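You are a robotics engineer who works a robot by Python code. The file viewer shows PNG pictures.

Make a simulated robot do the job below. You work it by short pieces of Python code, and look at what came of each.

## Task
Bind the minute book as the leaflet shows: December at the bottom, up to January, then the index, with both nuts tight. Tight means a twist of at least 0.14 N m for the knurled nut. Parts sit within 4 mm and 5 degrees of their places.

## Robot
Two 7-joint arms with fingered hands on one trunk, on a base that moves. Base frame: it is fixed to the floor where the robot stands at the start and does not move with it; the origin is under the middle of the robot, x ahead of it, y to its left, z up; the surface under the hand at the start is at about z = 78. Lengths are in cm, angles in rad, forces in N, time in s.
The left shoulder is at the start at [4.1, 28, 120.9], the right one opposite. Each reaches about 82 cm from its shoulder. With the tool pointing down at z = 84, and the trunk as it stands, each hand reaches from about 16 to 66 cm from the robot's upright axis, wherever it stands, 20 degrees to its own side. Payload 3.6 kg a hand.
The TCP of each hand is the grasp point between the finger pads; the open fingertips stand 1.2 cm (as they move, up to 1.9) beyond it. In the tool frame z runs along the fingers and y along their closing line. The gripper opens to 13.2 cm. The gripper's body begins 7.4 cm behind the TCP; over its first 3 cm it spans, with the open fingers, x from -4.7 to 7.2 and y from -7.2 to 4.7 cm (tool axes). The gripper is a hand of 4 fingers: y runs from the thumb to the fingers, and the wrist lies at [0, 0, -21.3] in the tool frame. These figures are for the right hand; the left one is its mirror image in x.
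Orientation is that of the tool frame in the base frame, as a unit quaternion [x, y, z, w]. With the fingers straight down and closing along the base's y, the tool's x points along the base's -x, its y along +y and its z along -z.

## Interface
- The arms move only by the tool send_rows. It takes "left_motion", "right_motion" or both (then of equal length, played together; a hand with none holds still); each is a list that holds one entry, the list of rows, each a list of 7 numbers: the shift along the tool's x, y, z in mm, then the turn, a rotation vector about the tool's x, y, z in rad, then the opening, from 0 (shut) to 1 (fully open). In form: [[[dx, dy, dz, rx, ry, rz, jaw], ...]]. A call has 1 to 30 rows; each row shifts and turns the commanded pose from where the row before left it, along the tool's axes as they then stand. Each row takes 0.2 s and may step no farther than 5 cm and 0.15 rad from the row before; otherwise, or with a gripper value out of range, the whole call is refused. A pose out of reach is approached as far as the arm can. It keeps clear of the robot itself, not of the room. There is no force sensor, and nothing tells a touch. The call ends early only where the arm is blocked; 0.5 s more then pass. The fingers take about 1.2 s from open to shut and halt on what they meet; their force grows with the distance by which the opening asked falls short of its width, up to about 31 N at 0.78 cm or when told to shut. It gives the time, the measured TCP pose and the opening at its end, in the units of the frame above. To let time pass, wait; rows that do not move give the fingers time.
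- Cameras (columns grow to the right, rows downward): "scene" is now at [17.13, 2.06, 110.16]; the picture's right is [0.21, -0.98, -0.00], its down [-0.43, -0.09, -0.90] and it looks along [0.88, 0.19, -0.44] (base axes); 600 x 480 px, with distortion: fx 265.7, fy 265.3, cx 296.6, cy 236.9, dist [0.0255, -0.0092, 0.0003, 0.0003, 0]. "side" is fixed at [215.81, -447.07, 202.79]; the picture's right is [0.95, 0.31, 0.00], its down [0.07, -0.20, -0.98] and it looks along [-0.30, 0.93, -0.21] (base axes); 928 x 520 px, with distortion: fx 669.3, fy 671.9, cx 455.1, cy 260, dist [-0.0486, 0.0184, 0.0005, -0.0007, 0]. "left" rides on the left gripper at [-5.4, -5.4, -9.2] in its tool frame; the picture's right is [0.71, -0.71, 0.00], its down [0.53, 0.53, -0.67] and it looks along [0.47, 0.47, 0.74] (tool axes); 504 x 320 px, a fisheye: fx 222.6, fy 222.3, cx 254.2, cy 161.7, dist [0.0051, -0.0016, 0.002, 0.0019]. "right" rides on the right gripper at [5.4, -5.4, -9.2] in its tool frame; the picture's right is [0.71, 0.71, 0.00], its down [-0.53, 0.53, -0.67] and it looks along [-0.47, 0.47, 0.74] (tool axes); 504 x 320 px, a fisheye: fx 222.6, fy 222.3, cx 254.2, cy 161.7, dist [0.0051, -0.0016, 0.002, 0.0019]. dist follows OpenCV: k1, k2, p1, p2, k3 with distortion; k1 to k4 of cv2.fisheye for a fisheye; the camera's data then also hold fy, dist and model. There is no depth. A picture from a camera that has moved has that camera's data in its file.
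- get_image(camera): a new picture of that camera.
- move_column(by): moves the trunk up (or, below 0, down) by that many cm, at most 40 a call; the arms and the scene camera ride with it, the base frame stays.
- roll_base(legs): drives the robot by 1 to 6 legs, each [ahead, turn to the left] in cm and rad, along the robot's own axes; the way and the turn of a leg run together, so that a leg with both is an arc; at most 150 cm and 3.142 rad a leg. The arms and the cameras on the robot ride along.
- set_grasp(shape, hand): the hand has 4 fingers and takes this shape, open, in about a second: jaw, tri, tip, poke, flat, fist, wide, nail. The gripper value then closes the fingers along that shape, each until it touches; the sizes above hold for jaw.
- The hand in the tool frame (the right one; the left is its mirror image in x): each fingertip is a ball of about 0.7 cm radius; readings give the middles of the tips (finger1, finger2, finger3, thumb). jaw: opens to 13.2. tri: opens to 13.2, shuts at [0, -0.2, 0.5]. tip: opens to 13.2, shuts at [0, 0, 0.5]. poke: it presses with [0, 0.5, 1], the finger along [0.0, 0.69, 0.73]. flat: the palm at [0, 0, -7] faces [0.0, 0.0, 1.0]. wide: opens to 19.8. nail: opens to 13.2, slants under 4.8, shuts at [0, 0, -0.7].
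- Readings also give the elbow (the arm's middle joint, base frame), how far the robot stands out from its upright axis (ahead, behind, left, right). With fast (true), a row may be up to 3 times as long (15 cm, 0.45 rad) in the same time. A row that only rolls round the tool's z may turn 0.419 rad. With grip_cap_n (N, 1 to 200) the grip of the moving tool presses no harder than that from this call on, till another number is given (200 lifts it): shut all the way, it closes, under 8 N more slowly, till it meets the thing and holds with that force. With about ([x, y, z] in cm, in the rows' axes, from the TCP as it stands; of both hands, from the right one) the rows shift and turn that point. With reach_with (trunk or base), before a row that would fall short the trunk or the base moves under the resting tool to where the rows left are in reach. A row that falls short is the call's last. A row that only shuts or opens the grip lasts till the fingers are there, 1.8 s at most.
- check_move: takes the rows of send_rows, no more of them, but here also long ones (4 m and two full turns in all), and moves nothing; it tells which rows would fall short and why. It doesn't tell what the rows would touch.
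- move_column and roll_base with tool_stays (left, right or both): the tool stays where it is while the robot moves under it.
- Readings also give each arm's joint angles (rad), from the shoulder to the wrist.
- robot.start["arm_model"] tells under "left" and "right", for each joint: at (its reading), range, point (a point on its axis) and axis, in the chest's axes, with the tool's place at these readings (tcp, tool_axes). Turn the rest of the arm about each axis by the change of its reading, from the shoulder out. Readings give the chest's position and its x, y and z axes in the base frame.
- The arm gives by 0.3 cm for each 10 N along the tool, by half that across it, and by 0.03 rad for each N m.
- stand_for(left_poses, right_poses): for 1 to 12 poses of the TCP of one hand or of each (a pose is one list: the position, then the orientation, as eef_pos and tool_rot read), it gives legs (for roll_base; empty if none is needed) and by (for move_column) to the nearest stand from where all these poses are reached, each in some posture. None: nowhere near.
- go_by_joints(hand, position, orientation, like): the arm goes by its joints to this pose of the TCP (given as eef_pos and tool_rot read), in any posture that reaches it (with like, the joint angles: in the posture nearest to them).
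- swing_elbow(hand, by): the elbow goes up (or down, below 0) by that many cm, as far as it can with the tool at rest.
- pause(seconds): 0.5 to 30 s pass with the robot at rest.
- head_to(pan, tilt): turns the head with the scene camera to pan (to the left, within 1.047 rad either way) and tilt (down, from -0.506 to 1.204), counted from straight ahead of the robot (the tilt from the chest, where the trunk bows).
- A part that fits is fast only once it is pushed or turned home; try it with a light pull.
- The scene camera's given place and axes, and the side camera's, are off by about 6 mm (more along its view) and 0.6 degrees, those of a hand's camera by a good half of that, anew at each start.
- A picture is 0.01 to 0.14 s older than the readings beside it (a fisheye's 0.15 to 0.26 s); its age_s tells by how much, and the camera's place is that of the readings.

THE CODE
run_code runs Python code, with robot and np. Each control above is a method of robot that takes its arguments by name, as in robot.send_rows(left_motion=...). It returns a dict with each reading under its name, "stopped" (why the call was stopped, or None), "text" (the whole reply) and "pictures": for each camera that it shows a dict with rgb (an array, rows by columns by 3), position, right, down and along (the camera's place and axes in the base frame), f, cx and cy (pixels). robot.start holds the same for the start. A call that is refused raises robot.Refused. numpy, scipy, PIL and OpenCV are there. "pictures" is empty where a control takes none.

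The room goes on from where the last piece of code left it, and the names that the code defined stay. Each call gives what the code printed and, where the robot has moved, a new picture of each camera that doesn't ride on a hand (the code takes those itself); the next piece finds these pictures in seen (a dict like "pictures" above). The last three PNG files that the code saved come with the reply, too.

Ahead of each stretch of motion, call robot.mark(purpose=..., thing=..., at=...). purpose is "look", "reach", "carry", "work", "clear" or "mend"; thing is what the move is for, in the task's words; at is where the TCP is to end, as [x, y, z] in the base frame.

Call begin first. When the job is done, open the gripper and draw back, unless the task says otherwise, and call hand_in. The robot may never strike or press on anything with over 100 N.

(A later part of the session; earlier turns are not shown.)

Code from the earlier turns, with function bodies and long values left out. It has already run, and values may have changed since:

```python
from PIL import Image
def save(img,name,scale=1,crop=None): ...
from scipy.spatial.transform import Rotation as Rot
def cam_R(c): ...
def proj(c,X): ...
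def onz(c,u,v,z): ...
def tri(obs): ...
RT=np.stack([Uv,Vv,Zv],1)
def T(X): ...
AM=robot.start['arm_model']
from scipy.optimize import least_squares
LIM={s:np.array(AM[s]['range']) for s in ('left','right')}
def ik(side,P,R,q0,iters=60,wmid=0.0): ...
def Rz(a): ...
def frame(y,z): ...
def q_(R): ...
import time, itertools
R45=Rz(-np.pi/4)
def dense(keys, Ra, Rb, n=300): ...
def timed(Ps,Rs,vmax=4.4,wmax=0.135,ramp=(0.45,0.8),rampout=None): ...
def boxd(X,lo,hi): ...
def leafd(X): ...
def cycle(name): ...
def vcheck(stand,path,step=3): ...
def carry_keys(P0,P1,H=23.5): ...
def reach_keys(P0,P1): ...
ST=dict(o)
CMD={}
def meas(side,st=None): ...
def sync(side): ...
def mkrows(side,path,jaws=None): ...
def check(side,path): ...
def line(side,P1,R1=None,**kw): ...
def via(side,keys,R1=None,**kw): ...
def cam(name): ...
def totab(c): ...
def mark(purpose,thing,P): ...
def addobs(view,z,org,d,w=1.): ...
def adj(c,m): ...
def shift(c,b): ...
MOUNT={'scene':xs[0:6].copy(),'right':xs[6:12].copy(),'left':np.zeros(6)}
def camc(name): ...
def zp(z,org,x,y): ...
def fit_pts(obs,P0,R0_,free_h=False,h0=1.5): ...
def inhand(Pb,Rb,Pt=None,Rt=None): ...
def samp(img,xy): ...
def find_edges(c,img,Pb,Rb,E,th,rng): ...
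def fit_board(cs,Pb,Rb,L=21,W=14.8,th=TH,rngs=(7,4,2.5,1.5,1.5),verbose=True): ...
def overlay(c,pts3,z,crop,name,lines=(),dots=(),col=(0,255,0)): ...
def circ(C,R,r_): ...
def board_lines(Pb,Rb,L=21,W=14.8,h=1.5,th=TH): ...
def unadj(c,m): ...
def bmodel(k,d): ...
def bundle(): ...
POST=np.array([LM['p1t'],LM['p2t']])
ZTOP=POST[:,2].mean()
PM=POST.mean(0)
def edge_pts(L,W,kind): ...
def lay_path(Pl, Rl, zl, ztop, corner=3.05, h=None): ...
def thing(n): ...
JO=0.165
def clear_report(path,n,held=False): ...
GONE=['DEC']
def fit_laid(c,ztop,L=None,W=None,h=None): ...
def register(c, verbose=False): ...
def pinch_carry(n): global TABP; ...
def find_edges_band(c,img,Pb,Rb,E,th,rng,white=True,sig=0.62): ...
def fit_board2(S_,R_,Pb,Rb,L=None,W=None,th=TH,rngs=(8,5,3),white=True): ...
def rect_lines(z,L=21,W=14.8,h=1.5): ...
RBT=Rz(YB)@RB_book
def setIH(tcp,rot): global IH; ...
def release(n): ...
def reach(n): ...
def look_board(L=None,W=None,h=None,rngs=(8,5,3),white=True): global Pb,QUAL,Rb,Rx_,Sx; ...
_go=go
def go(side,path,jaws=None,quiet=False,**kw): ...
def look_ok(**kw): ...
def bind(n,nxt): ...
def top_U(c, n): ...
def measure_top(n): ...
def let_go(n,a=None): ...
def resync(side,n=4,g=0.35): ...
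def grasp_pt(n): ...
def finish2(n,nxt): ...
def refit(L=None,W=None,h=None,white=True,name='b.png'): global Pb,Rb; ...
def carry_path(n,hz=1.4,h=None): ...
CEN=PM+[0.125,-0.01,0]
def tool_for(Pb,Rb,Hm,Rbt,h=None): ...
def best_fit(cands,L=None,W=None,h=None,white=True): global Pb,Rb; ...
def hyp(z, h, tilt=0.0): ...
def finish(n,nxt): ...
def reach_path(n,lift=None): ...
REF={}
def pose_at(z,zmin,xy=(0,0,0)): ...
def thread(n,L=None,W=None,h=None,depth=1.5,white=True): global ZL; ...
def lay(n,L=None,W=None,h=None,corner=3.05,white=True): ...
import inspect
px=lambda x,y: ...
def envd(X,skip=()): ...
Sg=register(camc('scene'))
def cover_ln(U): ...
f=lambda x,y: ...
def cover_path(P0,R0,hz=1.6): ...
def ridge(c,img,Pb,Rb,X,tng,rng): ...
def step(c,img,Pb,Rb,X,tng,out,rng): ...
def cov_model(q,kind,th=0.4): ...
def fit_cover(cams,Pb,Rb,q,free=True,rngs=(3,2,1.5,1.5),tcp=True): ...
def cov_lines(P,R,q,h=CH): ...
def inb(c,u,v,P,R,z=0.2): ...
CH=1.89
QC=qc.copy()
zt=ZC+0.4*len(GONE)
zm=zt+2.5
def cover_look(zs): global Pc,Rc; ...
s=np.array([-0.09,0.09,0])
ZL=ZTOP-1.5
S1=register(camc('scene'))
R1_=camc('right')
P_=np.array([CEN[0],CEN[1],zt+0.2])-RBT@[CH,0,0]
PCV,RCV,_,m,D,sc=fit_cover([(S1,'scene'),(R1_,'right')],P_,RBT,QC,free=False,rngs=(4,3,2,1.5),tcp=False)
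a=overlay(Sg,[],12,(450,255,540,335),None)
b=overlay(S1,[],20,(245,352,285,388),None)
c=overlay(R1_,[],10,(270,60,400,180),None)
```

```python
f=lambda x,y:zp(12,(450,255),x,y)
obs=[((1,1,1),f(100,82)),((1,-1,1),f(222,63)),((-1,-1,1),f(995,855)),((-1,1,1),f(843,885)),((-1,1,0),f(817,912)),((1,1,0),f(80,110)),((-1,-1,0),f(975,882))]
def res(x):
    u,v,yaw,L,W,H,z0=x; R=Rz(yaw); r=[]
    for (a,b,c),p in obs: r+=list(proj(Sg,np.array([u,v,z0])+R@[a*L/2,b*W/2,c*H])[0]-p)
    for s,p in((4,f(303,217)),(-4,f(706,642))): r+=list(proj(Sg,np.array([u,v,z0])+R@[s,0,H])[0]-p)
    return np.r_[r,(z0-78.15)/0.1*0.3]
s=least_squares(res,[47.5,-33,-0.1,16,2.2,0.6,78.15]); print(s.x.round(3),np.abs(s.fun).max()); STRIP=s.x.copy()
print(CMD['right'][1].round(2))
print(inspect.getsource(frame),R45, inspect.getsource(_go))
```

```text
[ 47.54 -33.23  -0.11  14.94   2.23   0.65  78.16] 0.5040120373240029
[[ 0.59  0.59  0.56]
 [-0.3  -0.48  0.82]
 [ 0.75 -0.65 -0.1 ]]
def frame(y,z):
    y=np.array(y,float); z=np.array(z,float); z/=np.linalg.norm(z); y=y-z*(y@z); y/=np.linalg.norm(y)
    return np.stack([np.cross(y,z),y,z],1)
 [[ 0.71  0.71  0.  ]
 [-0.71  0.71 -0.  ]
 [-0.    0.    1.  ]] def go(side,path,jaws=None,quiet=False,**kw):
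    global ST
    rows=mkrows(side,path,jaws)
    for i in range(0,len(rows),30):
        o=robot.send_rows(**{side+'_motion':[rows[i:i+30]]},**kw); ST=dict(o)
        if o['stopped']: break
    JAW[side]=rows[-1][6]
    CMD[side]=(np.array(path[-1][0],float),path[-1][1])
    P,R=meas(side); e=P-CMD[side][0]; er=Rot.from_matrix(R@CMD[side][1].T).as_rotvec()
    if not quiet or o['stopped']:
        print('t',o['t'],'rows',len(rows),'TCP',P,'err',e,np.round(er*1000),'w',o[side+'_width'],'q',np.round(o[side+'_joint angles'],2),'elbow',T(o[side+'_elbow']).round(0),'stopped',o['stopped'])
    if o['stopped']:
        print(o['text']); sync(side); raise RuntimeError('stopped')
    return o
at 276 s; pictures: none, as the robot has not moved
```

```python
def down(yaw,side='right'):
    # tool pointing down, its camera towards the heading yaw (table frame)
    z=np.array([0,0,-1.]); c=np.array([np.cos(yaw),np.sin(yaw),0]); o=np.cross(z,c)
    if side=='right': x=(c+o)/np.sqrt(2); y=(o-c)/np.sqrt(2)
    else: x=(-c+o)/np.sqrt(2); y=(-o-c)/np.sqrt(2)
    R=np.stack([x,y,z],1); assert np.linalg.det(R)>0; return R
def chest(st=None):
    st=st or ST; return T(st['chest position']),RT.T@np.array(st['chest axes']).T
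def ikw(side,P,R,q0,ch=None,**kw):
    C,A=ch or chest(); q,e,pts=ik(side,A.T@(np.array(P,float)-C),A.T@R,q0,**kw); return q,e,pts@A.T+C
def track(side,path,q0=None,ch=None):
    q=np.array(ST[side+'_joint angles'] if q0 is None else q0); out=[]
    for P,R in path:
        q,e,pts=ikw(side,P,R,q,ch); out.append((q,e,pts))
    return out
print((down(0)@[5.4,-5.4,0]).round(2),(down(0,'left')@[-5.4,-5.4,0]).round(2))
resync('right')
def envd(X,skip=()):
    return {'table':boxd(X,[36.8,-128,70],[99,120,78.1]),'leaf':leafd(X),'lamp':boxd(X,[70,33,78],[95,58,113]),'posts':boxd(X,[45.5,-2.3,78],[54.5,-1.4,87.0]),
         'div':boxd(X,[41,14.5,78],[82.5,27,84.3]),'stack':boxd(X,[42.1,-23.5,78],[58.1,0.2,85.1])}
for yw in (STRIP[2],STRIP[2]+np.pi):
    R=down(yw); Pg=np.array([STRIP[0],STRIP[1],79.3]); P0=CMD['right'][0]
    pa=via('right',[(P0+[-0.3,-2.5,1.5],0.12),([46,-32,88.5],0.6),(Pg+[0,0,6.5],0.95),(Pg+[0,0,4],1)],R)
    pb=timed(*dense([(Pg+[0,0,4],0),(Pg+[0,0,12],0.1),(np.array([50,-12,93]),0.8),(np.array([50.1,-1.8,89]),1)],R,down(yw+0.1)))
    tr=track('right',pa+pb); print(len(pa),check('right',pa+pb[1::2]),clear_report(pa,'x'),tr[len(pa)-1][0].round(2),tr[-1][0].round(2),tr[len(pa)-1][2][3].round(0))
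```

```text
[7.64 0.   0.  ] [ 7.64 -0.    0.  ]
15 right hand would fall short: row 18, 19, 20 (row 18: joint 6, 7 at its end (1 is at the shoulder); short by 6.6 cm and 0.017 rad; another posture of the arm reaches the last pose; with reach_with the robot looks for a place from which the rows are in reach) {'h_stack': 2.0} [-0.55  0.53  0.42  2.07  0.69 -1.69  2.7 ] [ 0.07  0.06 -0.13  2.17  0.08 -2.01  3.  ] [ 19. -38. 103.]
19 every row is in reach {'h_stack': 1.9} [-0.64  0.78  0.27  2.07  0.84 -1.49 -0.24] [ 0.22  0.59 -0.49  2.17  0.68 -1.98  0.51] [ 21. -43. 109.]
at 276 s; pictures: scene, side
```

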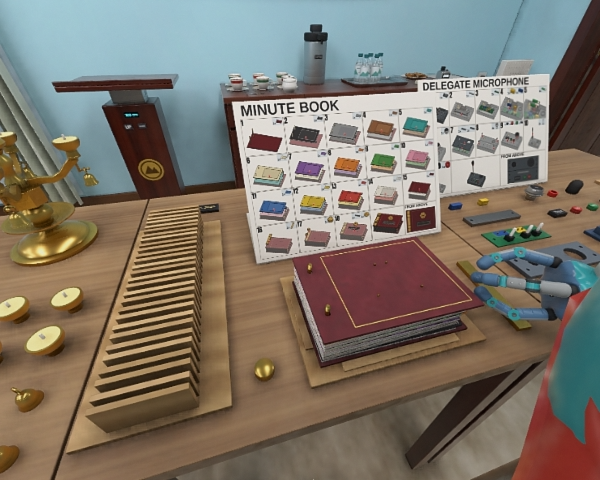

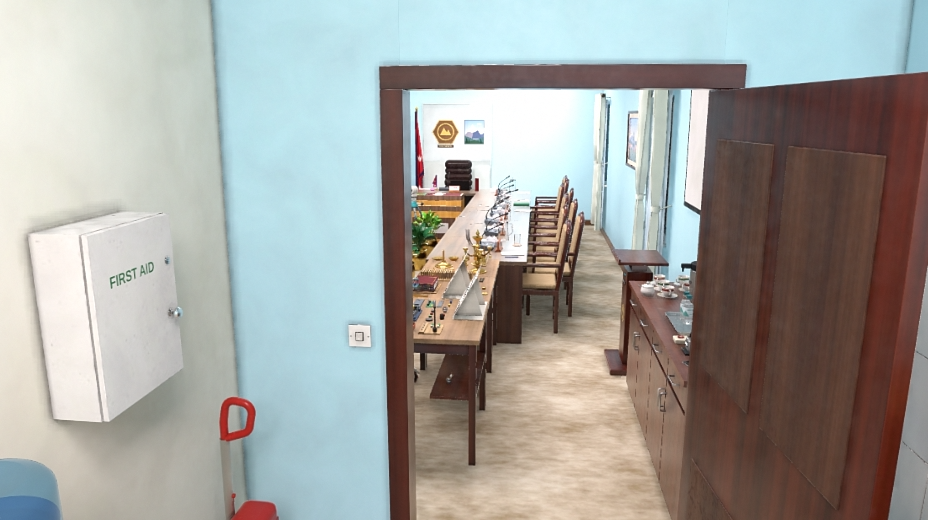

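```python
RS=down(STRIP[2]+np.pi); Pg=np.array([STRIP[0],STRIP[1],79.3]); P0=CMD['right'][0]
pa=via('right',[(P0+[0,-2.5,0.8],0.12),([46.3,-32,87],0.6),(Pg+[0,0,5.5],0.95),(Pg+[0,0,3.5],1)],RS)
print(len(pa),clear_report(pa,'x'))
mark('reach','brass strip',Pg)
go('right',pa,jaws=list(np.r_[np.full(5,JO),np.linspace(JO,0.42,len(pa)-5)]))
print(ST['right_fingertips'])
def box_lines(P,R,L,W,H,holes=(),hr=0.4):
    cs=np.array([(-1,-1),(1,-1),(1,1),(-1,1),(-1,-1)])*[L/2,W/2]
    rim=np.concatenate([np.linspace(cs[i],cs[i+1],10) for i in range(4)])
    return [P+np.c_[rim,np.full(len(rim),H)]@R.T]+[circ(P+R@[s,0,H],R,hr) for s in holes]
time.sleep(0.3); Rg=camc('right'); R_s1=Rg
overlay(Rg,[],3.5,(110,0,400,290),'c.png',box_lines(np.array([*STRIP[:2],STRIP[6]]),Rz(STRIP[2]),*STRIP[3:6],(-4,4)));
```

```text
19 {'h_stack': 1.8}
t 280.3 rows 19 TCP [ 47.64 -33.1   82.63] err [ 0.11  0.14 -0.17] [-3. -1.  2.] w 5.39 q [-0.63  0.78  0.26  2.06  0.83 -1.48 -0.23] elbow [ 21. -43. 109.] stopped None
[[3.36, 0.04, 0.61], [0.0, 3.35, 0.52], [-3.4, -0.02, 0.54], [-0.01, -3.41, 0.46]]
at 280 s; pictures: scene, side, c.png
```

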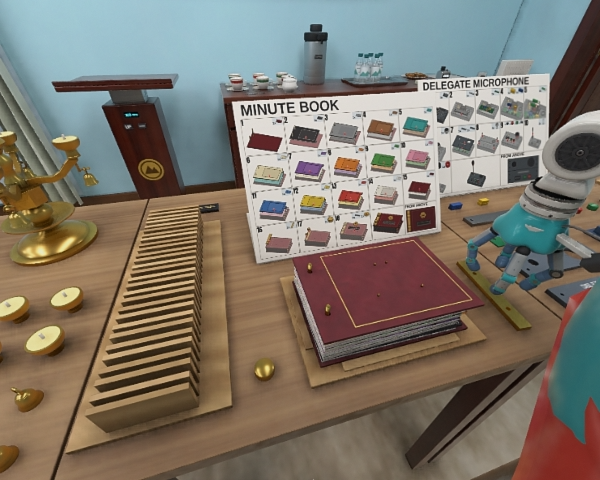

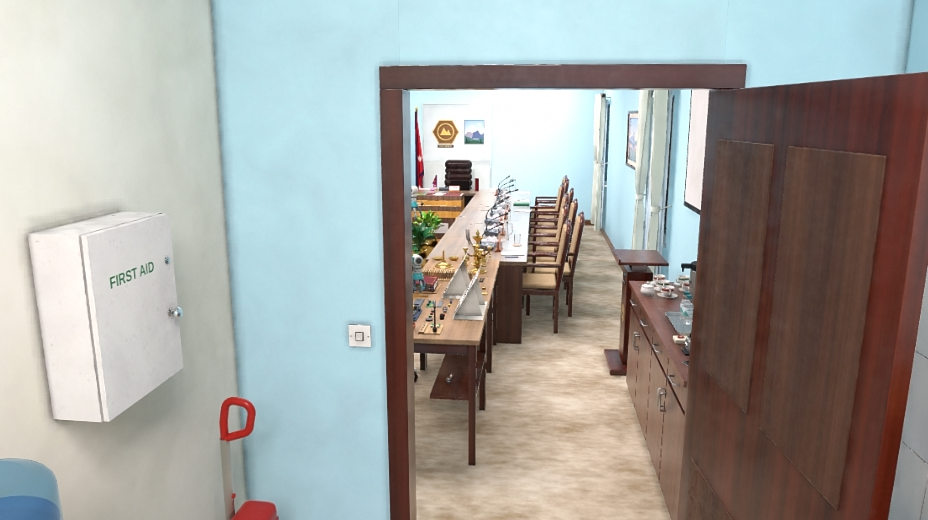

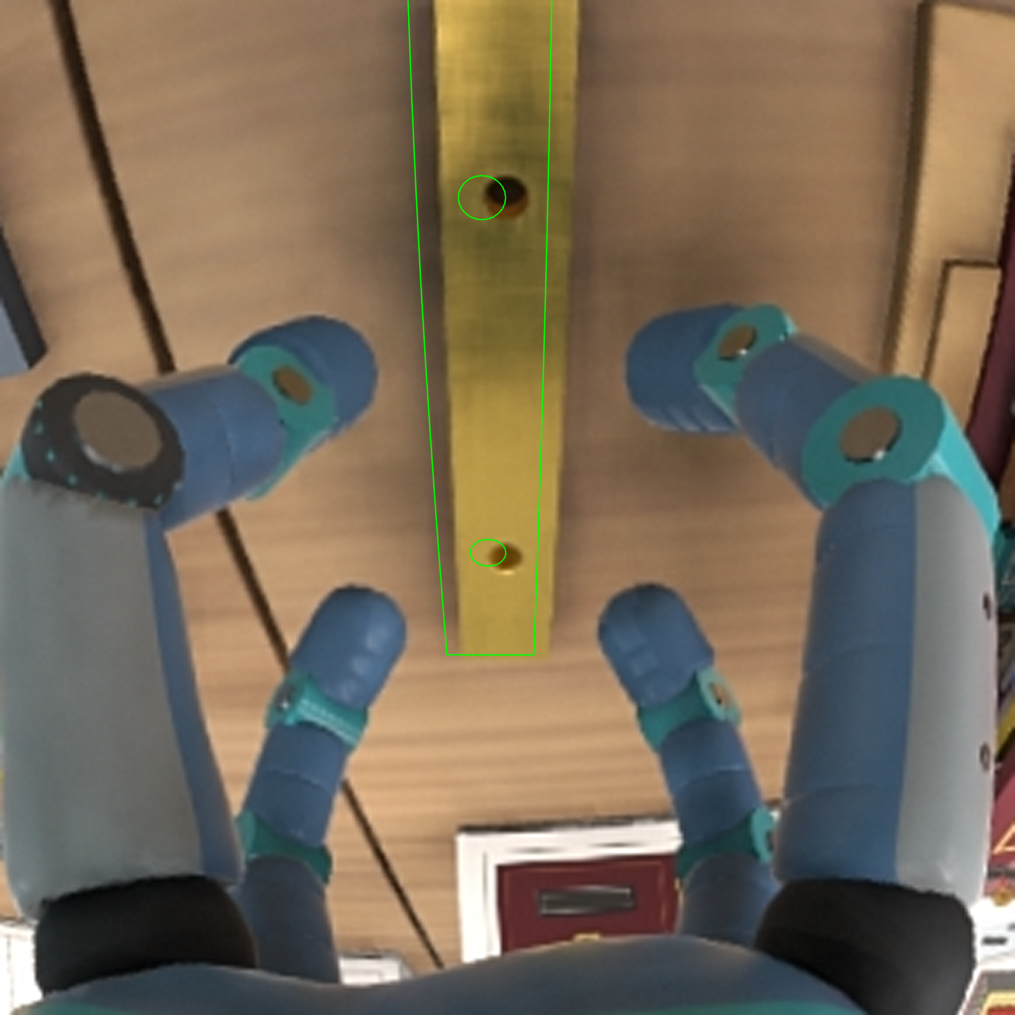

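```python
h1,h2=zp(3.5,(110,0),505,197),zp(3.5,(110,0),505,556)
for z in (78.6,78.8,79.0,79.2):
    a,b=onz(Rg,*h1,z),onz(Rg,*h2,z); print(z,a.round(2),b.round(2),np.linalg.norm(a-b).round(2),np.linalg.norm(onz(Rg,*zp(3.5,(110,0),440,197),z)-onz(Rg,*zp(3.5,(110,0),573,197),z)).round(2))
print(tri([(Rg,*h1),(Sg,*f(706,642))]),tri([(Rg,*h2),(Sg,*f(303,217))]))
Sn=register(camc('scene'),True)
P,R=meas('right'); tips=np.array(ST['right_fingertips'])@R.T+P
a=overlay(Sn,tips,8,(440,210,580,335),None,box_lines(np.array([*STRIP[:2],STRIP[6]]),Rz(STRIP[2]),*STRIP[3:6],(-4,4)))
Image.fromarray(a).save('a.png')
b=overlay(Rg,tips,7,(180,30,330,200),'b.png')
print(Rg['position'],Rg['along'])
```

```text
78.6 [ 43.66 -32.4   78.6 ] [ 51.84 -33.33  78.6 ] 8.24 2.28
78.8 [ 43.61 -32.39  78.8 ] [ 51.67 -33.31  78.8 ] 8.11 2.25
79.0 [ 43.55 -32.38  79.  ] [ 51.49 -33.29  79.  ] 7.99 2.22
79.2 [ 43.5  -32.38  79.2 ] [ 51.32 -33.27  79.2 ] 7.87 2.18
(array([ 43.46, -32.39,  79.18]), [array([-0.2, -0.6]), array([-0.2, -0.2])]) (array([ 51.31, -33.27,  79.23]), [array([-0. ,  0.2]), array([0. , 0.1])])
scene shift px [[-0.2199999988079071, -0.49000000953674316], [-0.14000000059604645, -0.10000000149011612]]
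[ 40.09 -31.98  92.02] [ 0.67 -0.08 -0.74]
at 280 s; pictures: a.png, b.png
```

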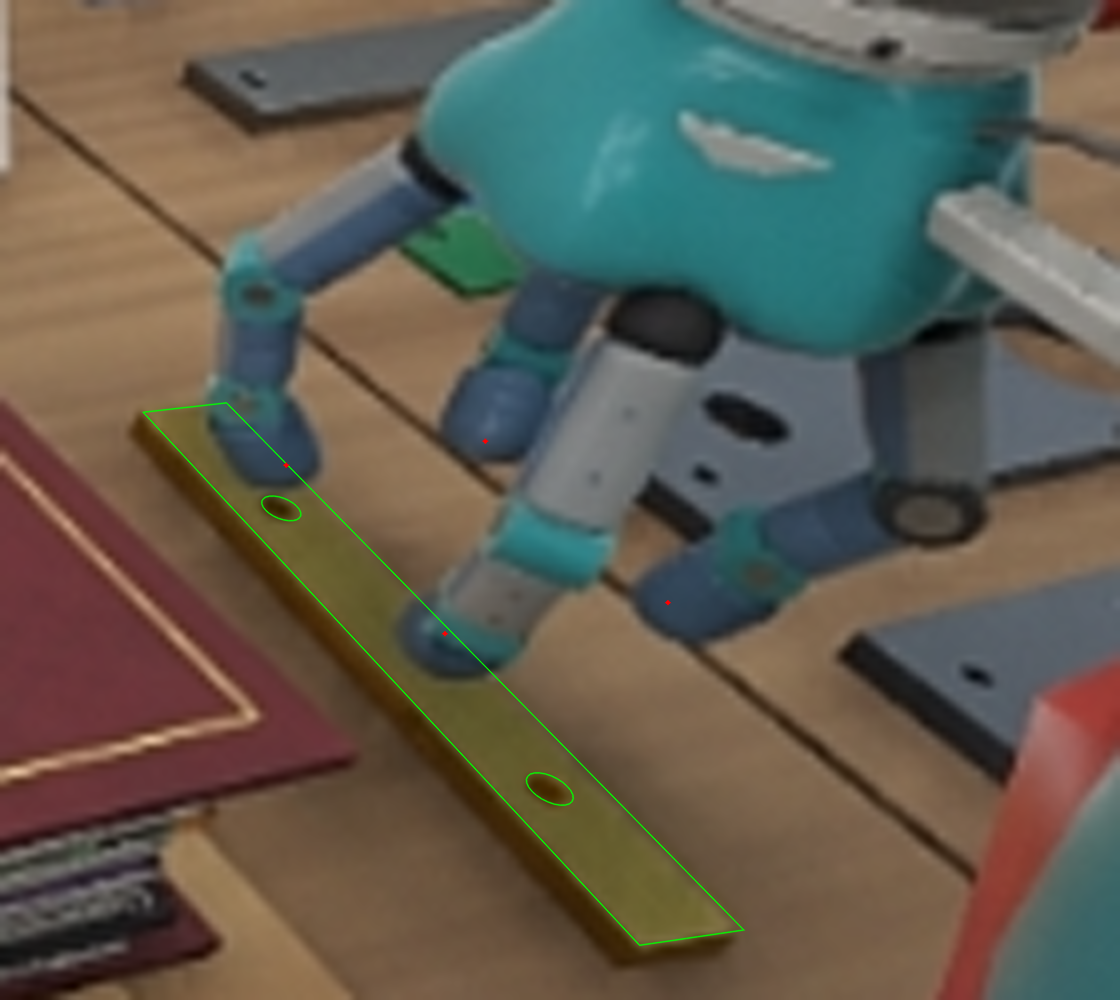

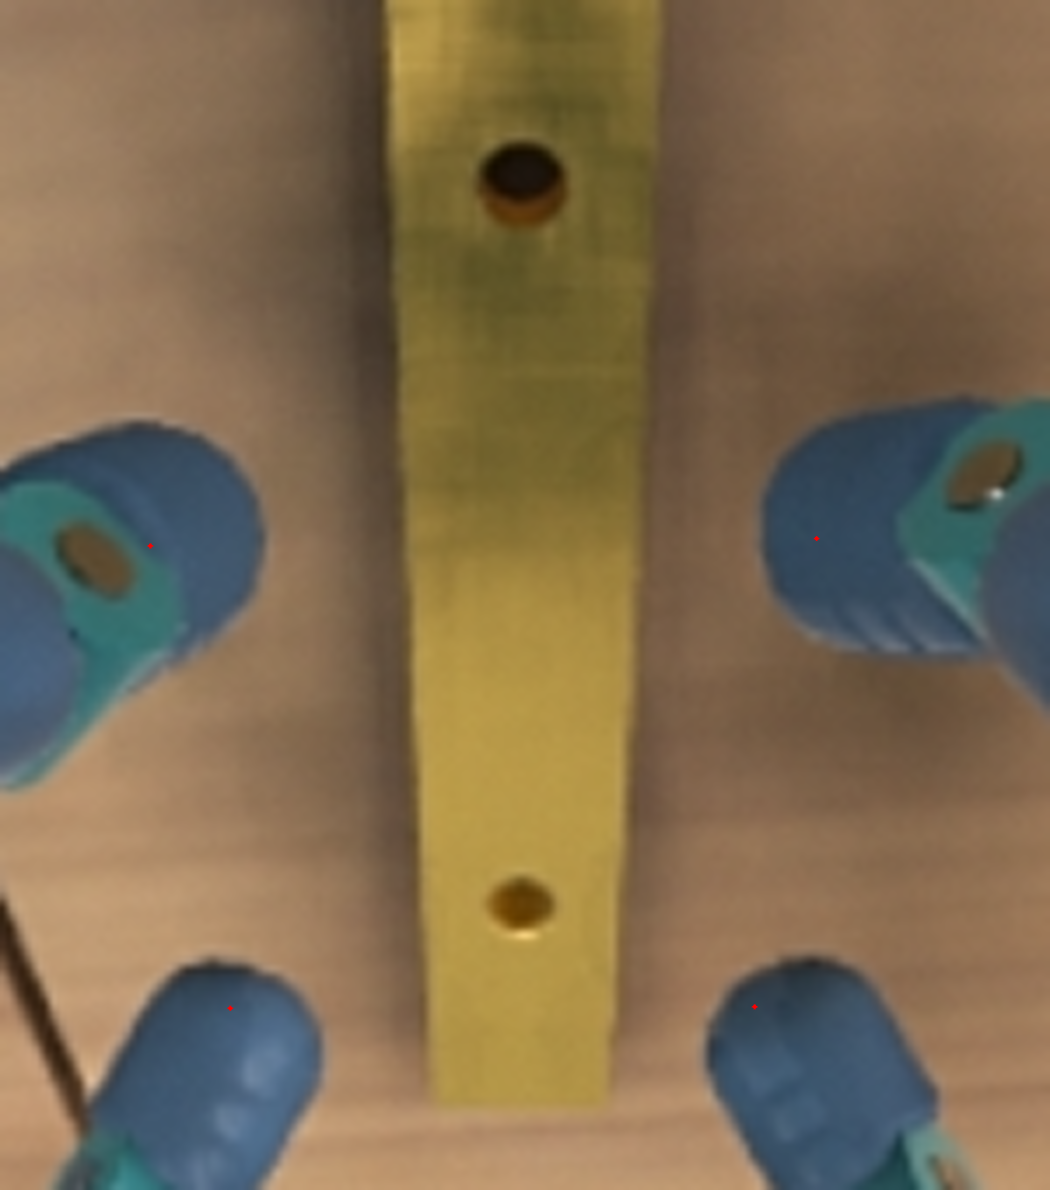

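```python
o=robot.get_image(camera='right'); print(o.keys()); print(o['text'][:600])
c=cam('right'); Pc_,Rc_=CMD['right']
print('cam in CMD tool frame',(Rc_.T@(c['position']-Pc_)).round(2)); P,R=meas('right'); print('cam in ST tool frame',(R.T@(c['position']-P)).round(2))
print(MOUNT['right'].round(4).tolist(),MOUNT['scene'].round(4).tolist())
for nm,cc in (('Rg',Rg),):
    print((Rc_.T@(cc['position']-Pc_)).round(2),(Rc_.T@cam_R(cc)).round(3))
```

```text
dict_keys(['stopped', 'text', 'taken', 'pictures'])
taken
cam in CMD tool frame [ 5.65 -5.2  -9.25]
cam in ST tool frame [ 5.6  -5.37 -9.43]
[0.0954, 0.0794, 0.1113, -0.0027, 0.0022, 0.0041] [0.0296, 0.0346, -0.3983, -0.0039, 0.001, -0.0002]
[ 5.63 -5.04 -9.22] [[ 0.71 -0.52 -0.47]
 [ 0.71  0.52  0.47]
 [ 0.   -0.67  0.74]]
at 280 s; pictures: none, as the robot has not moved
```

```python
Pg=np.array([STRIP[0]-0.05,STRIP[1]+0.05,79.45])
go('right',[(Pg+[0,0,2.0],RS),(Pg+[0,0,0.7],RS),(Pg,RS)],jaws=[0.40,0.38,0.37])
print(ST['right_fingertips'])
go('right',[(Pg,RS)],jaws=0.17,grip_cap_n=18)
print(ST['right_fingertips'])
time.sleep(0.2); R_s2=camc('right')
mark('carry','brass strip',[50.1,-1.8,86.3])
go('right',[(Pg+[0,0,0.6],RS),(Pg+[0,0,1.8],RS),(Pg+[0,0,3.5],RS)])
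print(ST['right_fingertips'])
time.sleep(0.3); R_s3=camc('right')
Image.fromarray(np.hstack([overlay(c,[],4,(180,10,330,250),None) for c in (R_s2,R_s3)])).save('c.png')
```

```text
t 281.4 rows 3 TCP [ 47.7  -32.94  79.32] err [ 0.21  0.24 -0.13] [-3. -1.  2.] w 4.73 q [-0.6   0.74  0.2   1.97  0.78 -1.41 -0.26] elbow [ 21. -42. 107.] stopped None
[[3.16, -0.07, 0.45], [0.0, 3.14, 0.54], [-3.07, -0.01, 0.52], [0.0, -3.06, 0.43]]
t 282.5 rows 1 TCP [ 47.56 -33.06  79.43] err [ 0.07  0.13 -0.02] [-4.  0.  2.] w 3.17 q [-0.6   0.74  0.2   1.98  0.78 -1.42 -0.26] elbow [ 21. -42. 107.] stopped None
[[2.09, -0.03, 0.54], [-0.04, 2.06, 0.51], [-1.99, 0.0, 0.41], [-0.03, -1.75, 0.34]]
t 283.6 rows 3 TCP [ 47.58 -32.94  82.82] err [ 0.1   0.24 -0.13] [-2. -3. -0.] w 3.17 q [-0.63  0.76  0.27  2.07  0.83 -1.49 -0.24] elbow [ 20. -43. 108.] stopped None
[[2.09, -0.03, 0.54], [-0.04, 2.06, 0.51], [-1.99, 0.0, 0.41], [-0.03, -1.75, 0.34]]
at 284 s; pictures: scene, side, c.png
```

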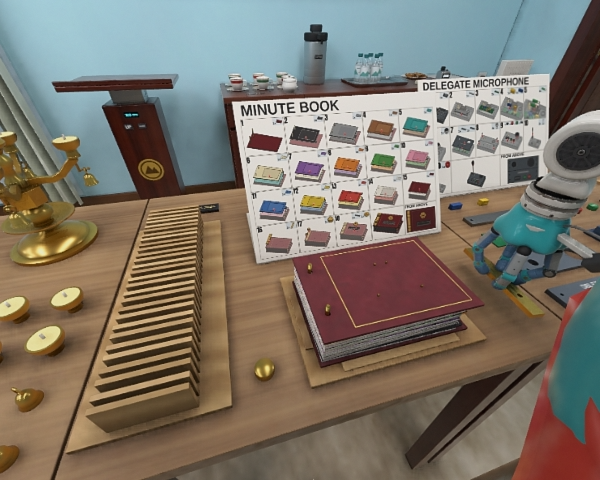

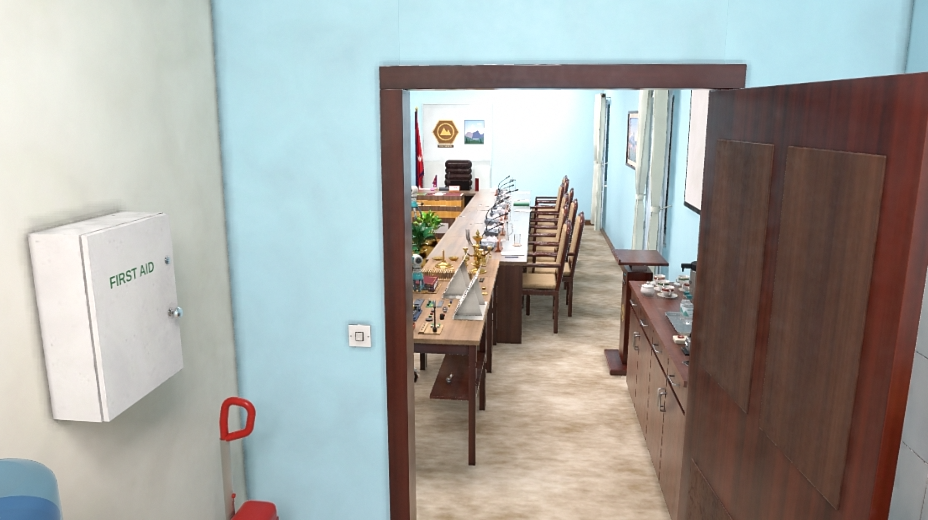

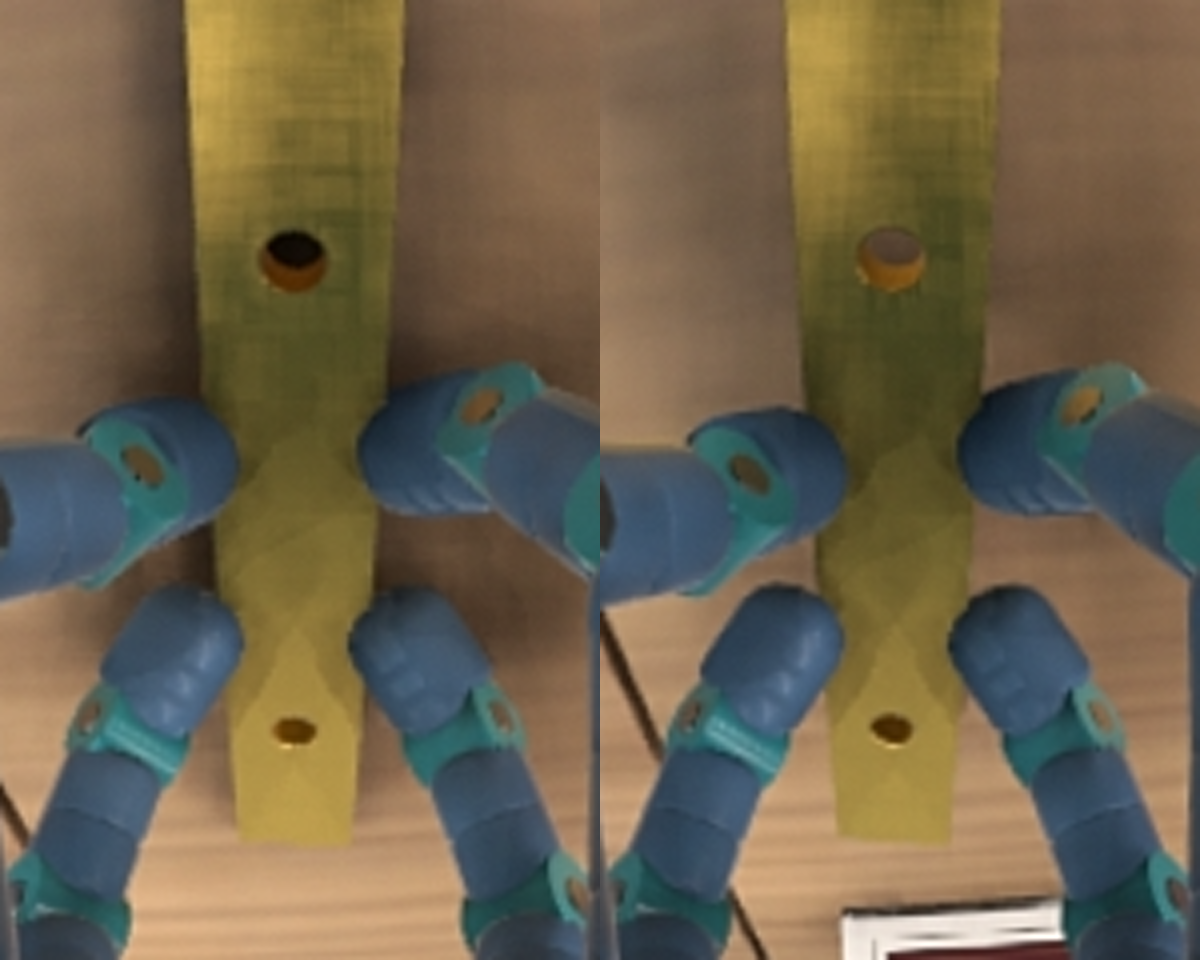

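```python
def toolcam(c,side='right'):
    # the same picture with the camera placed in the tool frame (nominal mount + calibration)
    d=dict(c); sx=1 if side=='right' else -1
    d['position']=np.array([5.4*sx,-5.4,-9.2]); al=np.array([-0.47*sx,0.47,0.7425]); al/=np.linalg.norm(al); rt=np.array([1,sx,0])/np.sqrt(2)
    d['right'],d['along'],d['down']=rt,al,np.cross(al,rt); return adj(d,MOUNT[side])
c0=robot.start['pictures']['right']; P_=np.array(robot.start['right_eef_pos']); R_=Rot.from_quat(robot.start['right_tool_rot']).as_matrix()
print((R_.T@(np.array(c0['position'])-P_)).round(3),(R_.T@cam_R(c0)).round(4))
for c,ox in((R_s2,0),(R_s3,600)):
    t=toolcam(c); g=lambda x,y:zp(4,(180,10),x-ox,y)
    hs=[g(294,261),g(295,731)] if ox==0 else [g(891,259),g(891,729)]
    for z in(0.5,0.7,0.9,1.1):
        a,b=onz(t,*hs[0],z),onz(t,*hs[1],z); print(z,(R45.T@a).round(2),(R45.T@b).round(2),np.linalg.norm(a-b).round(2))
Sn=register(camc('scene')); save(Sn['rgb'],'a.png',10,(450,225,560,325))
time.sleep(0.2); c=camc('right'); overlay(toolcam(c),np.array(ST['right_fingertips']),6,(180,40,330,230),'b.png');
```

```text
[ 5.55 -5.38 -9.29] [[ 0.71 -0.53 -0.47]
 [ 0.71  0.53  0.47]
 [ 0.   -0.67  0.74]]
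0.5 [4.05 0.08 0.5 ] [-3.98  0.06  0.5 ] 8.03
0.7 [3.98 0.08 0.7 ] [-4.22  0.06  0.7 ] 8.2
0.9 [3.91 0.08 0.9 ] [-4.45  0.06  0.9 ] 8.37
1.1 [3.84 0.08 1.1 ] [-4.69  0.06  1.1 ] 8.53
0.5 [4.08 0.05 0.5 ] [-3.93 -0.    0.5 ] 8.01
0.7 [4.01 0.05 0.7 ] [-4.16 -0.    0.7 ] 8.17
0.9 [3.94 0.05 0.9 ] [-4.4  -0.01  0.9 ] 8.34
1.1 [3.87 0.05 1.1 ] [-4.63 -0.01  1.1 ] 8.5
at 284 s; pictures: a.png, b.png
```

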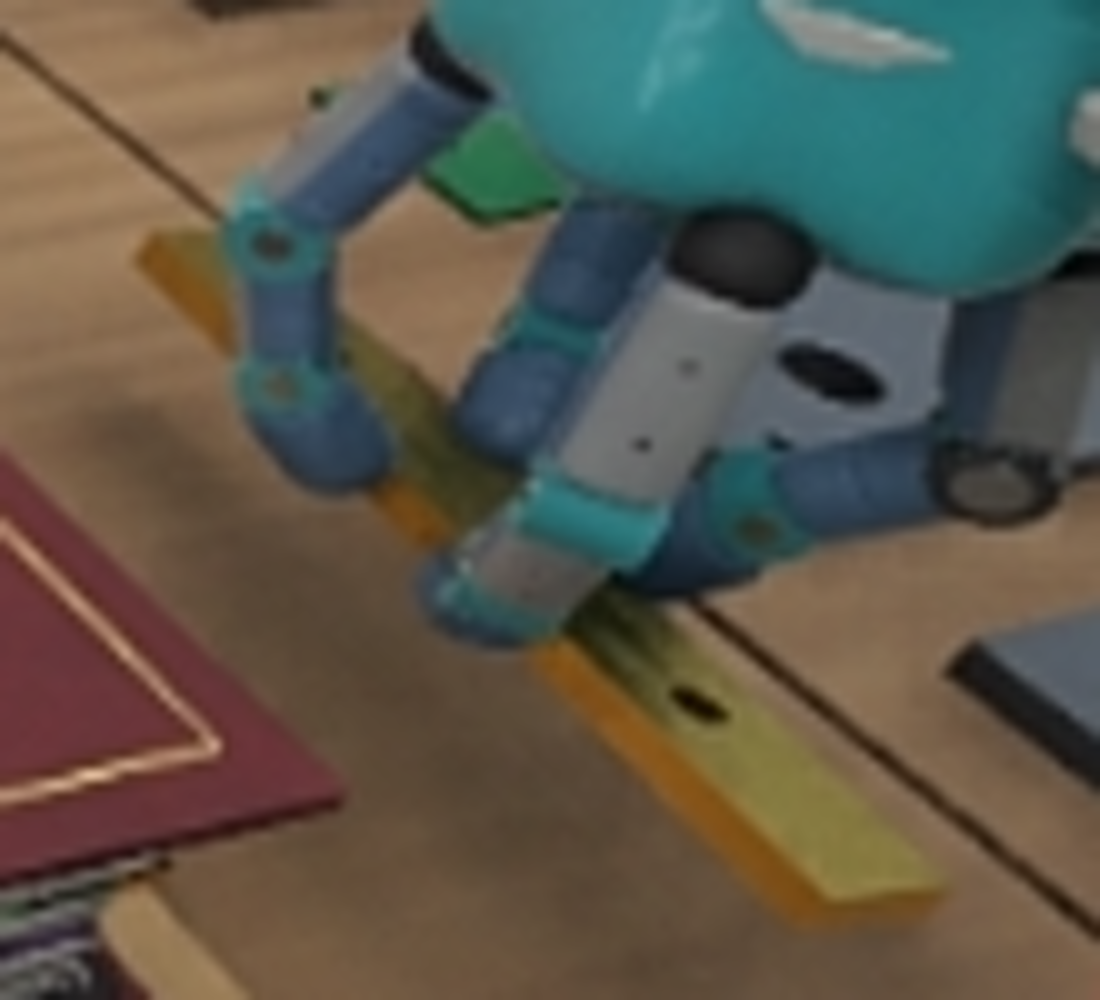

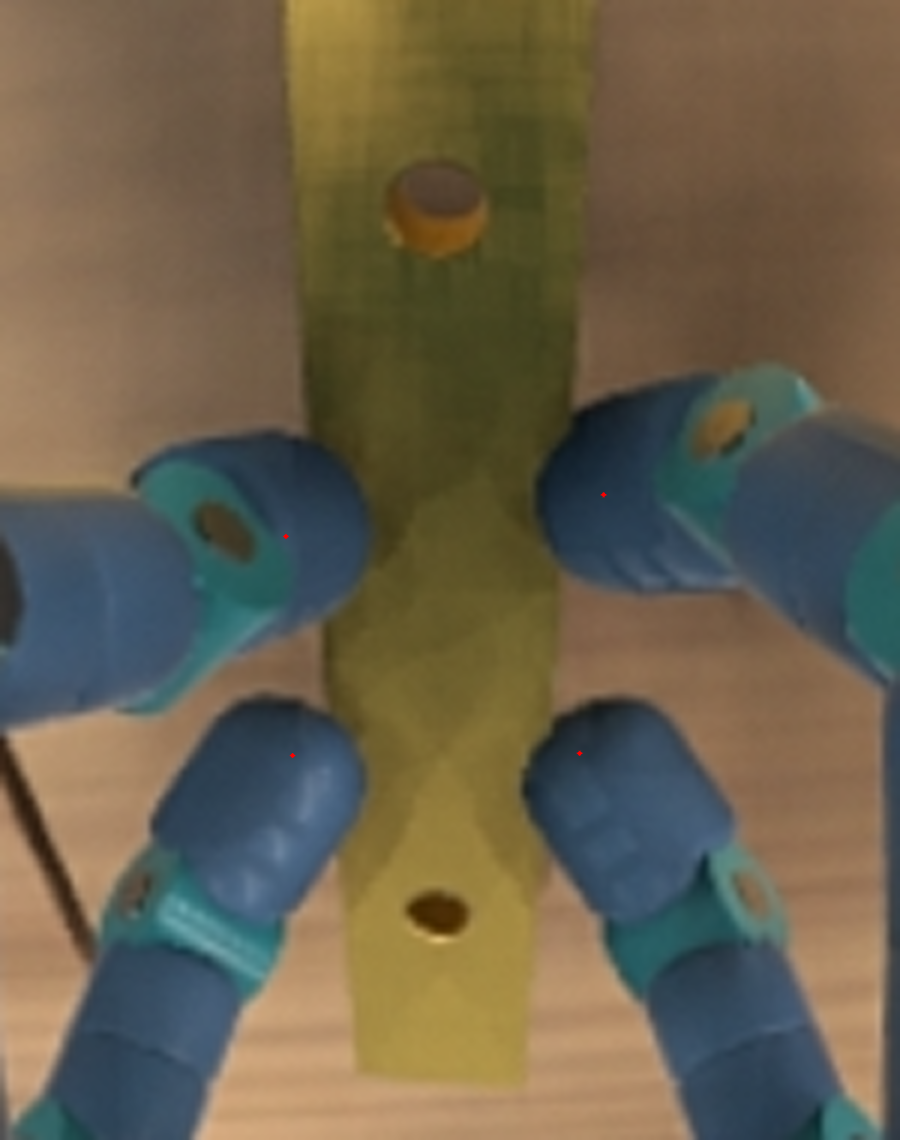

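```python
resync('right',n=4,g=0.8)
HS=[R45@np.array([4.08,0.05,0.5]),R45@np.array([-3.93,0.0,0.5])]   # strip holes (top face) in the tool frame: near, far
pv=POST[1]-POST[0]; yawP=np.arctan2(pv[1],pv[0]); print(POST,yawP)
R1=down(np.pi); hv=R1@(HS[1]-HS[0]); R1=Rz(yawP-np.arctan2(hv[1],hv[0]))@R1
P1=np.array([PM[0],PM[1],ZTOP+0.6+0.6])-R1@(HS[0]+HS[1])/2; print(P1)
P0=CMD['right'][0]
pa=via('right',[(P0+[0.2,1.5,4.5],0.1),([48.6,-24,90.3],0.35),([49.8,-8,90.8],0.9),(P1+[0,-0.5,1.0],1),(P1,1)],R1,vmax=4.0,ramp=(0.5,0.8),rampout=(0.25,0.55,0.8))
msg=check('right',pa); print(len(pa),msg); assert msg.startswith('every')
mark('carry','brass strip',[P1[0],P1[1],86.2])
go('right',pa)
time.sleep(0.3); Rg=camc('right'); Sn=register(camc('scene'))
overlay(Rg,POST,2.4,(20,0,490,320),'c.png',cov_lines(PCV,RCV,QC)[:1]); overlay(Sn,POST,9,(270,215,380,345),'a.png');
```

```text
[[46.1  -1.77 86.91]
 [54.08 -1.82 86.89]] -0.00611363834439919
[50.16 -1.82 88.6 ]
12 every row is in reach
t 287.0 rows 12 TCP [50.38 -1.92 88.7 ] err [ 0.22 -0.09  0.1 ] [ 2. -1. -1.] w 3.17 q [ 0.37  0.81 -0.72  2.18  0.87 -1.77  0.71] elbow [ 45. -30. 106.] stopped None
at 287 s; pictures: scene, side, c.png, a.png
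```

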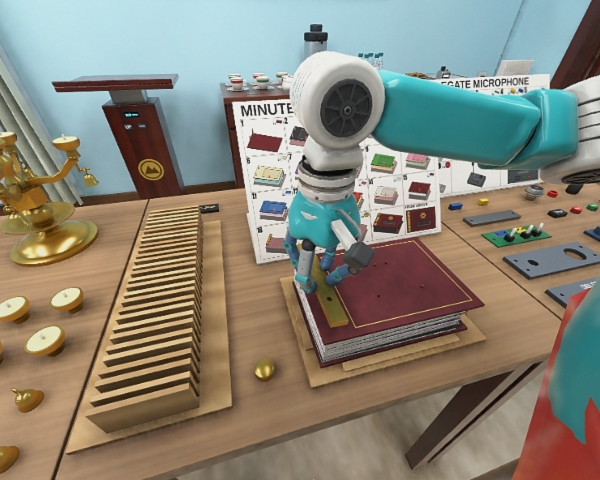

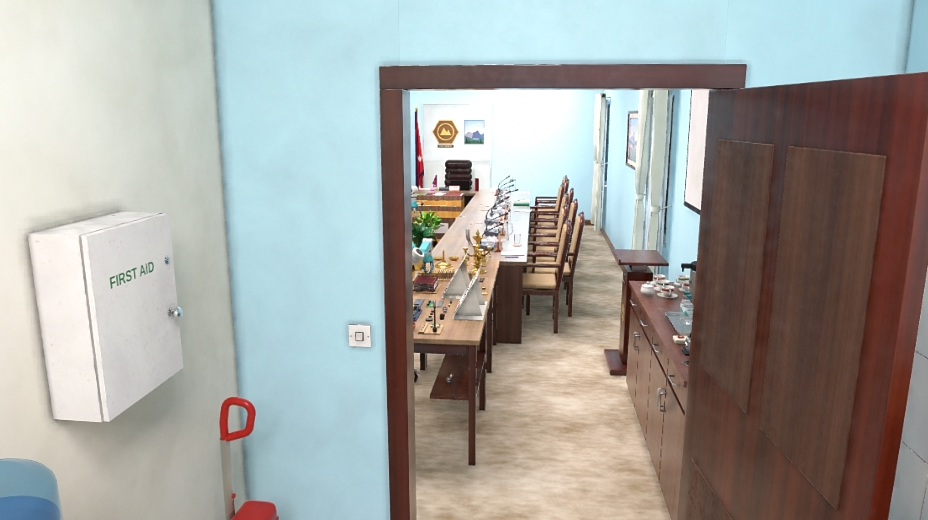

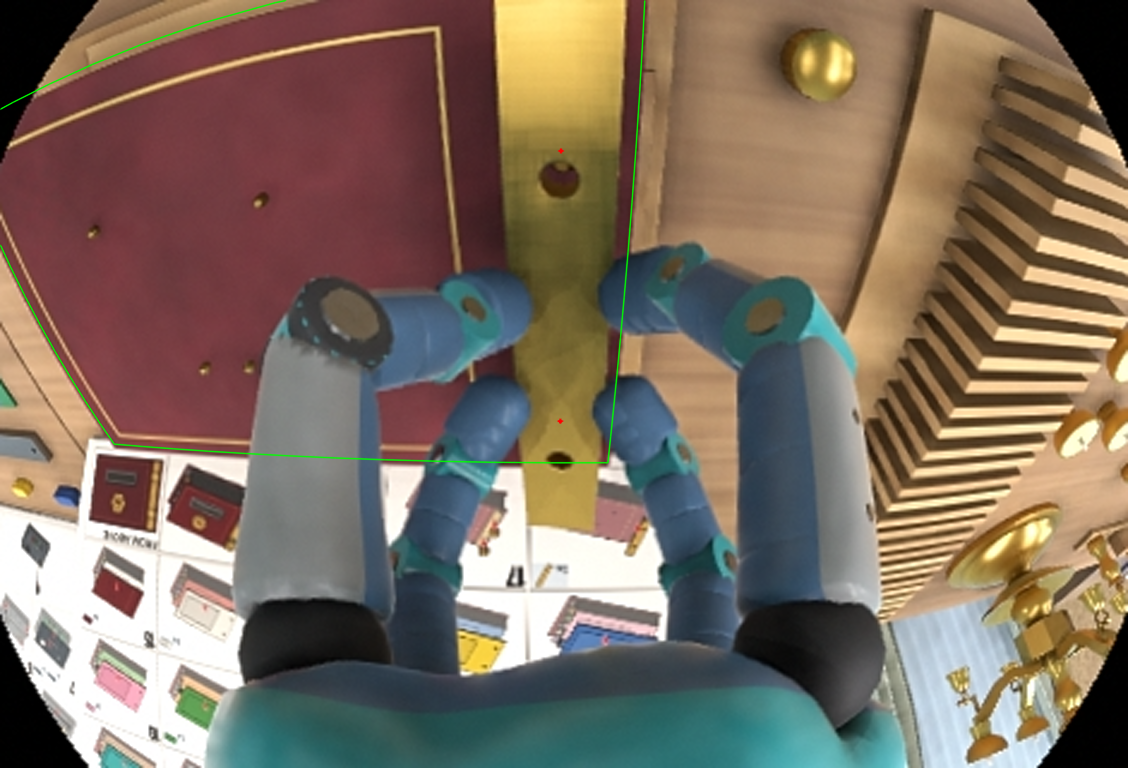

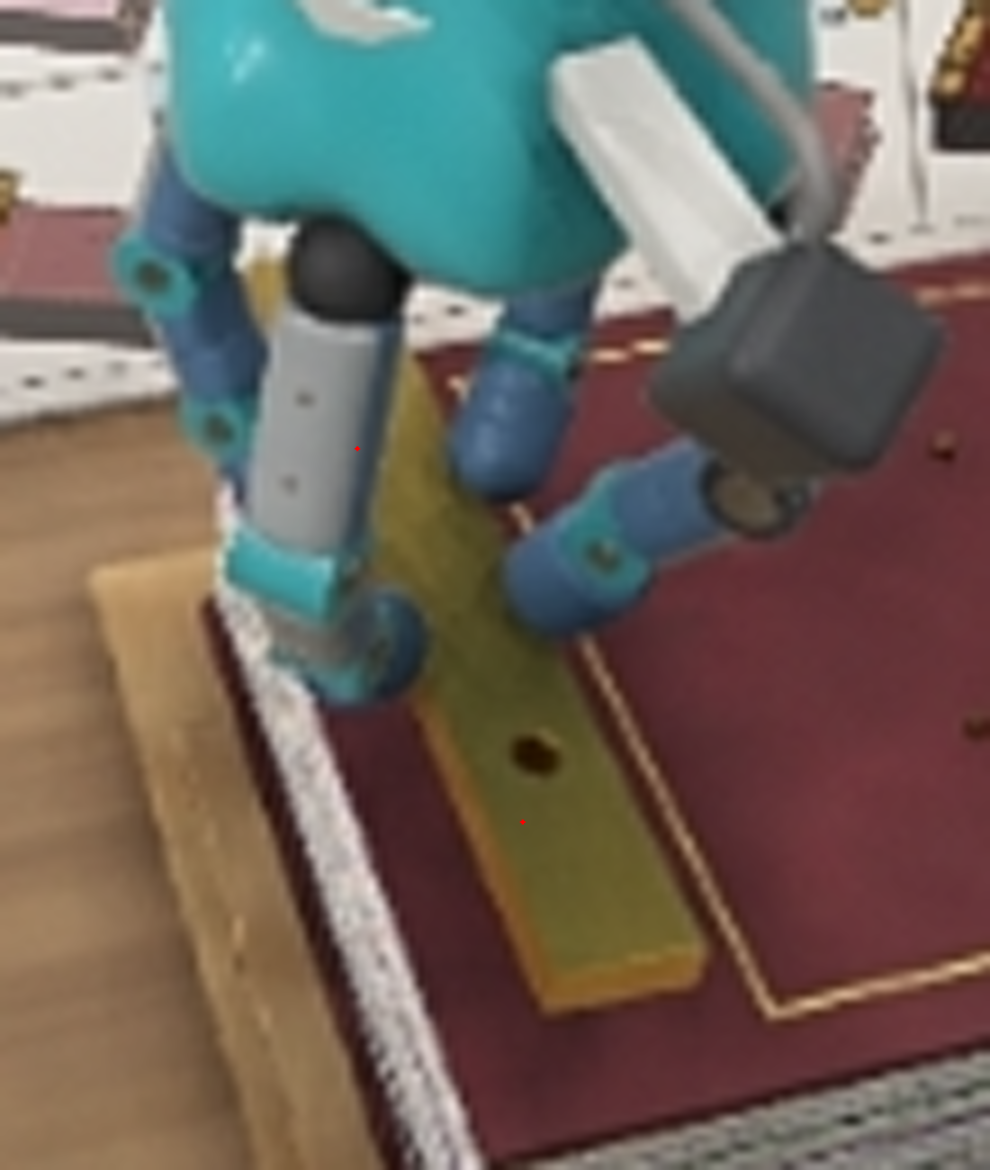

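```python
PINB=np.array([[9.97,-3.0,0.35],[16.98,-3.0,0.35],[12.45,2.79,0.35],[14.45,2.79,0.35]])
def maroon(I): return (I[...,0]>1.45*I[...,1])&(I[...,0]>1.35*I[...,2])&(I[...,2]>0.85*I[...,1])
def loc_cover(c,rngs=(6,4,3,2),prior=(0.25,0.008),pins=(0,1,2,3),show=None,P=None,R=None):
    P=PCV if P is None else P; R=RCV if R is None else R
    L,W,t0,t1,pf=QC; z=0.2; img=c['rgb'].astype(float); m=np.zeros(6); ex,ey=np.eye(3)[:2]
    a=np.linspace(0.02,0.98,44); seg=lambda A,B_:np.array(A)[None]+a[:,None]*(np.array(B_)-np.array(A))[None]
    segs=[(seg([t0,-pf,z],[t0,pf,z]),ey),(seg([t1,-pf,z],[t1,pf,z]),ey),(seg([t0,pf,z],[t1,pf,z]),ex),(seg([t0,-pf,z],[t1,-pf,z]),ex)]
    for rng in rngs:
        cc=adj(c,m); D=[]; PN=[]
        for X,tg in segs:
            nrm=np.cross([0,0,1],tg)
            for i,pp,nn in ridge(cc,img,P,R,X,tg,rng):
                if not(6<pp[0]<img.shape[1]-7 and 6<pp[1]<img.shape[0]-7): continue
                if c['model']=='fisheye' and np.hypot(pp[0]-c['cx'],pp[1]-c['cy'])>235: continue
                wd=max(2.5,np.abs((proj(cc,P+R@(X[i]+0.4*nrm))-proj(cc,P+R@X[i]))[0]@nn))
                if maroon(samp(img,np.array([pp+wd*nn,pp-wd*nn]))).all(): D.append((P+R@X[i],pp,nn))
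        if rng<=3:
            for k in pins:
                X=P+R@PINB[k]; p=proj(cc,X)[0]; r_=int(np.ceil(c['f']*0.3/np.linalg.norm(X-cc['position'])+2))
                yy,xx=np.mgrid[-r_:r_+.01:0.5,-r_:r_+.01:0.5]; G=np.stack([xx+p[0],yy+p[1]],-1); I=samp(img,G)
                ring=np.concatenate([I[0],I[-1],I[:,0],I[:,-1]])
                if maroon(ring).mean()<0.97: continue
                ch=lambda J:(J[...,1]-J[...,2])/(J.sum(-1)+30)
                w=np.maximum(ch(I)-np.median(ch(ring))-0.025,0)
                if w.sum()>0.3: PN.append((X,(G*w[...,None]).sum((0,1))/w.sum()))
        X=np.array([d[0] for d in D]); pp=np.array([d[1] for d in D]); nn=np.array([d[2] for d in D])
        def res(x):
            cc=adj(c,x); e=((proj(cc,X)-pp)*nn).sum(1); fs=max(0.4,rng/6); e=np.sign(e)*fs*np.sqrt(np.log1p((e/fs)**2))
            ep=np.concatenate([proj(cc,a_)[0]-b_ for a_,b_ in PN])*0.7 if PN else []
            return np.r_[e,ep,x[:3]/prior[0]*0.6,x[3:]/prior[1]*0.6]
        s=least_squares(res,m); m=s.x
    cc=adj(c,m); print('loc: pts',len(D),'rms %.2f'%np.sqrt(np.mean(s.fun[:len(D)]**2)),'pins',s.fun[len(D):-6].round(1),'shift',(cc['position']-c['position']).round(2),'rot',(cam_R(c)@m[3:]*1000).round(1))
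    if show: overlay(cc,list(POST),2.4,(20,0,490,320),show,cov_lines(P,R,QC)[:1],list(pp)+[b_ for a_,b_ in PN])
    return cc
def tool_from(cc,side='right'):
    t=toolcam(cc,side); R=cam_R(cc)@cam_R(t).T; return cc['position']-R@t['position'],R
cc=loc_cover(Rg,show='c.png'); Pt,Rt=tool_from(cc)
print('tool',Pt.round(2),(Rot.from_matrix(Rt@CMD['right'][1].T).as_rotvec()*1000).round(1))
print('holes-posts',[(Pt+Rt@h-p).round(2).tolist() for h,p in zip(HS,POST)])
t=toolcam(Rg); rings=[circ(h,np.eye(3),0.37) for h in HS]
a=overlay(t,[],14,(235,55,272,92),None,rings); b=overlay(t,[],14,(235,172,272,209),None,rings)
d=overlay(cc,POST,14,(235,55,272,92),None,[circ(POST[0]-[0,0,dz],np.eye(3),r_) for dz,r_ in((0,0.15),(0.4,0.3),(1.8,0.3))])
e=overlay(Sn,[Pt+Rt@HS[0]],14,(311,281,348,318),None)
Image.fromarray(np.vstack([np.hstack([a,b]),np.hstack([d,e])])).save('a.png')
```

```text
loc: pts 107 rms 0.06 pins [-0.3 -0.  -0.2 -0.  -0.1 -0.1] shift [-0.06 -0.1  -0.19] rot [ 1.4  4.9 -1.6]
tool [50.24 -1.97 88.56] [ 5.3  2.9 -1.5]
holes-posts [[0.06, -0.14, 1.16], [0.09, -0.15, 1.15]]
at 287 s; pictures: c.png, a.png
```

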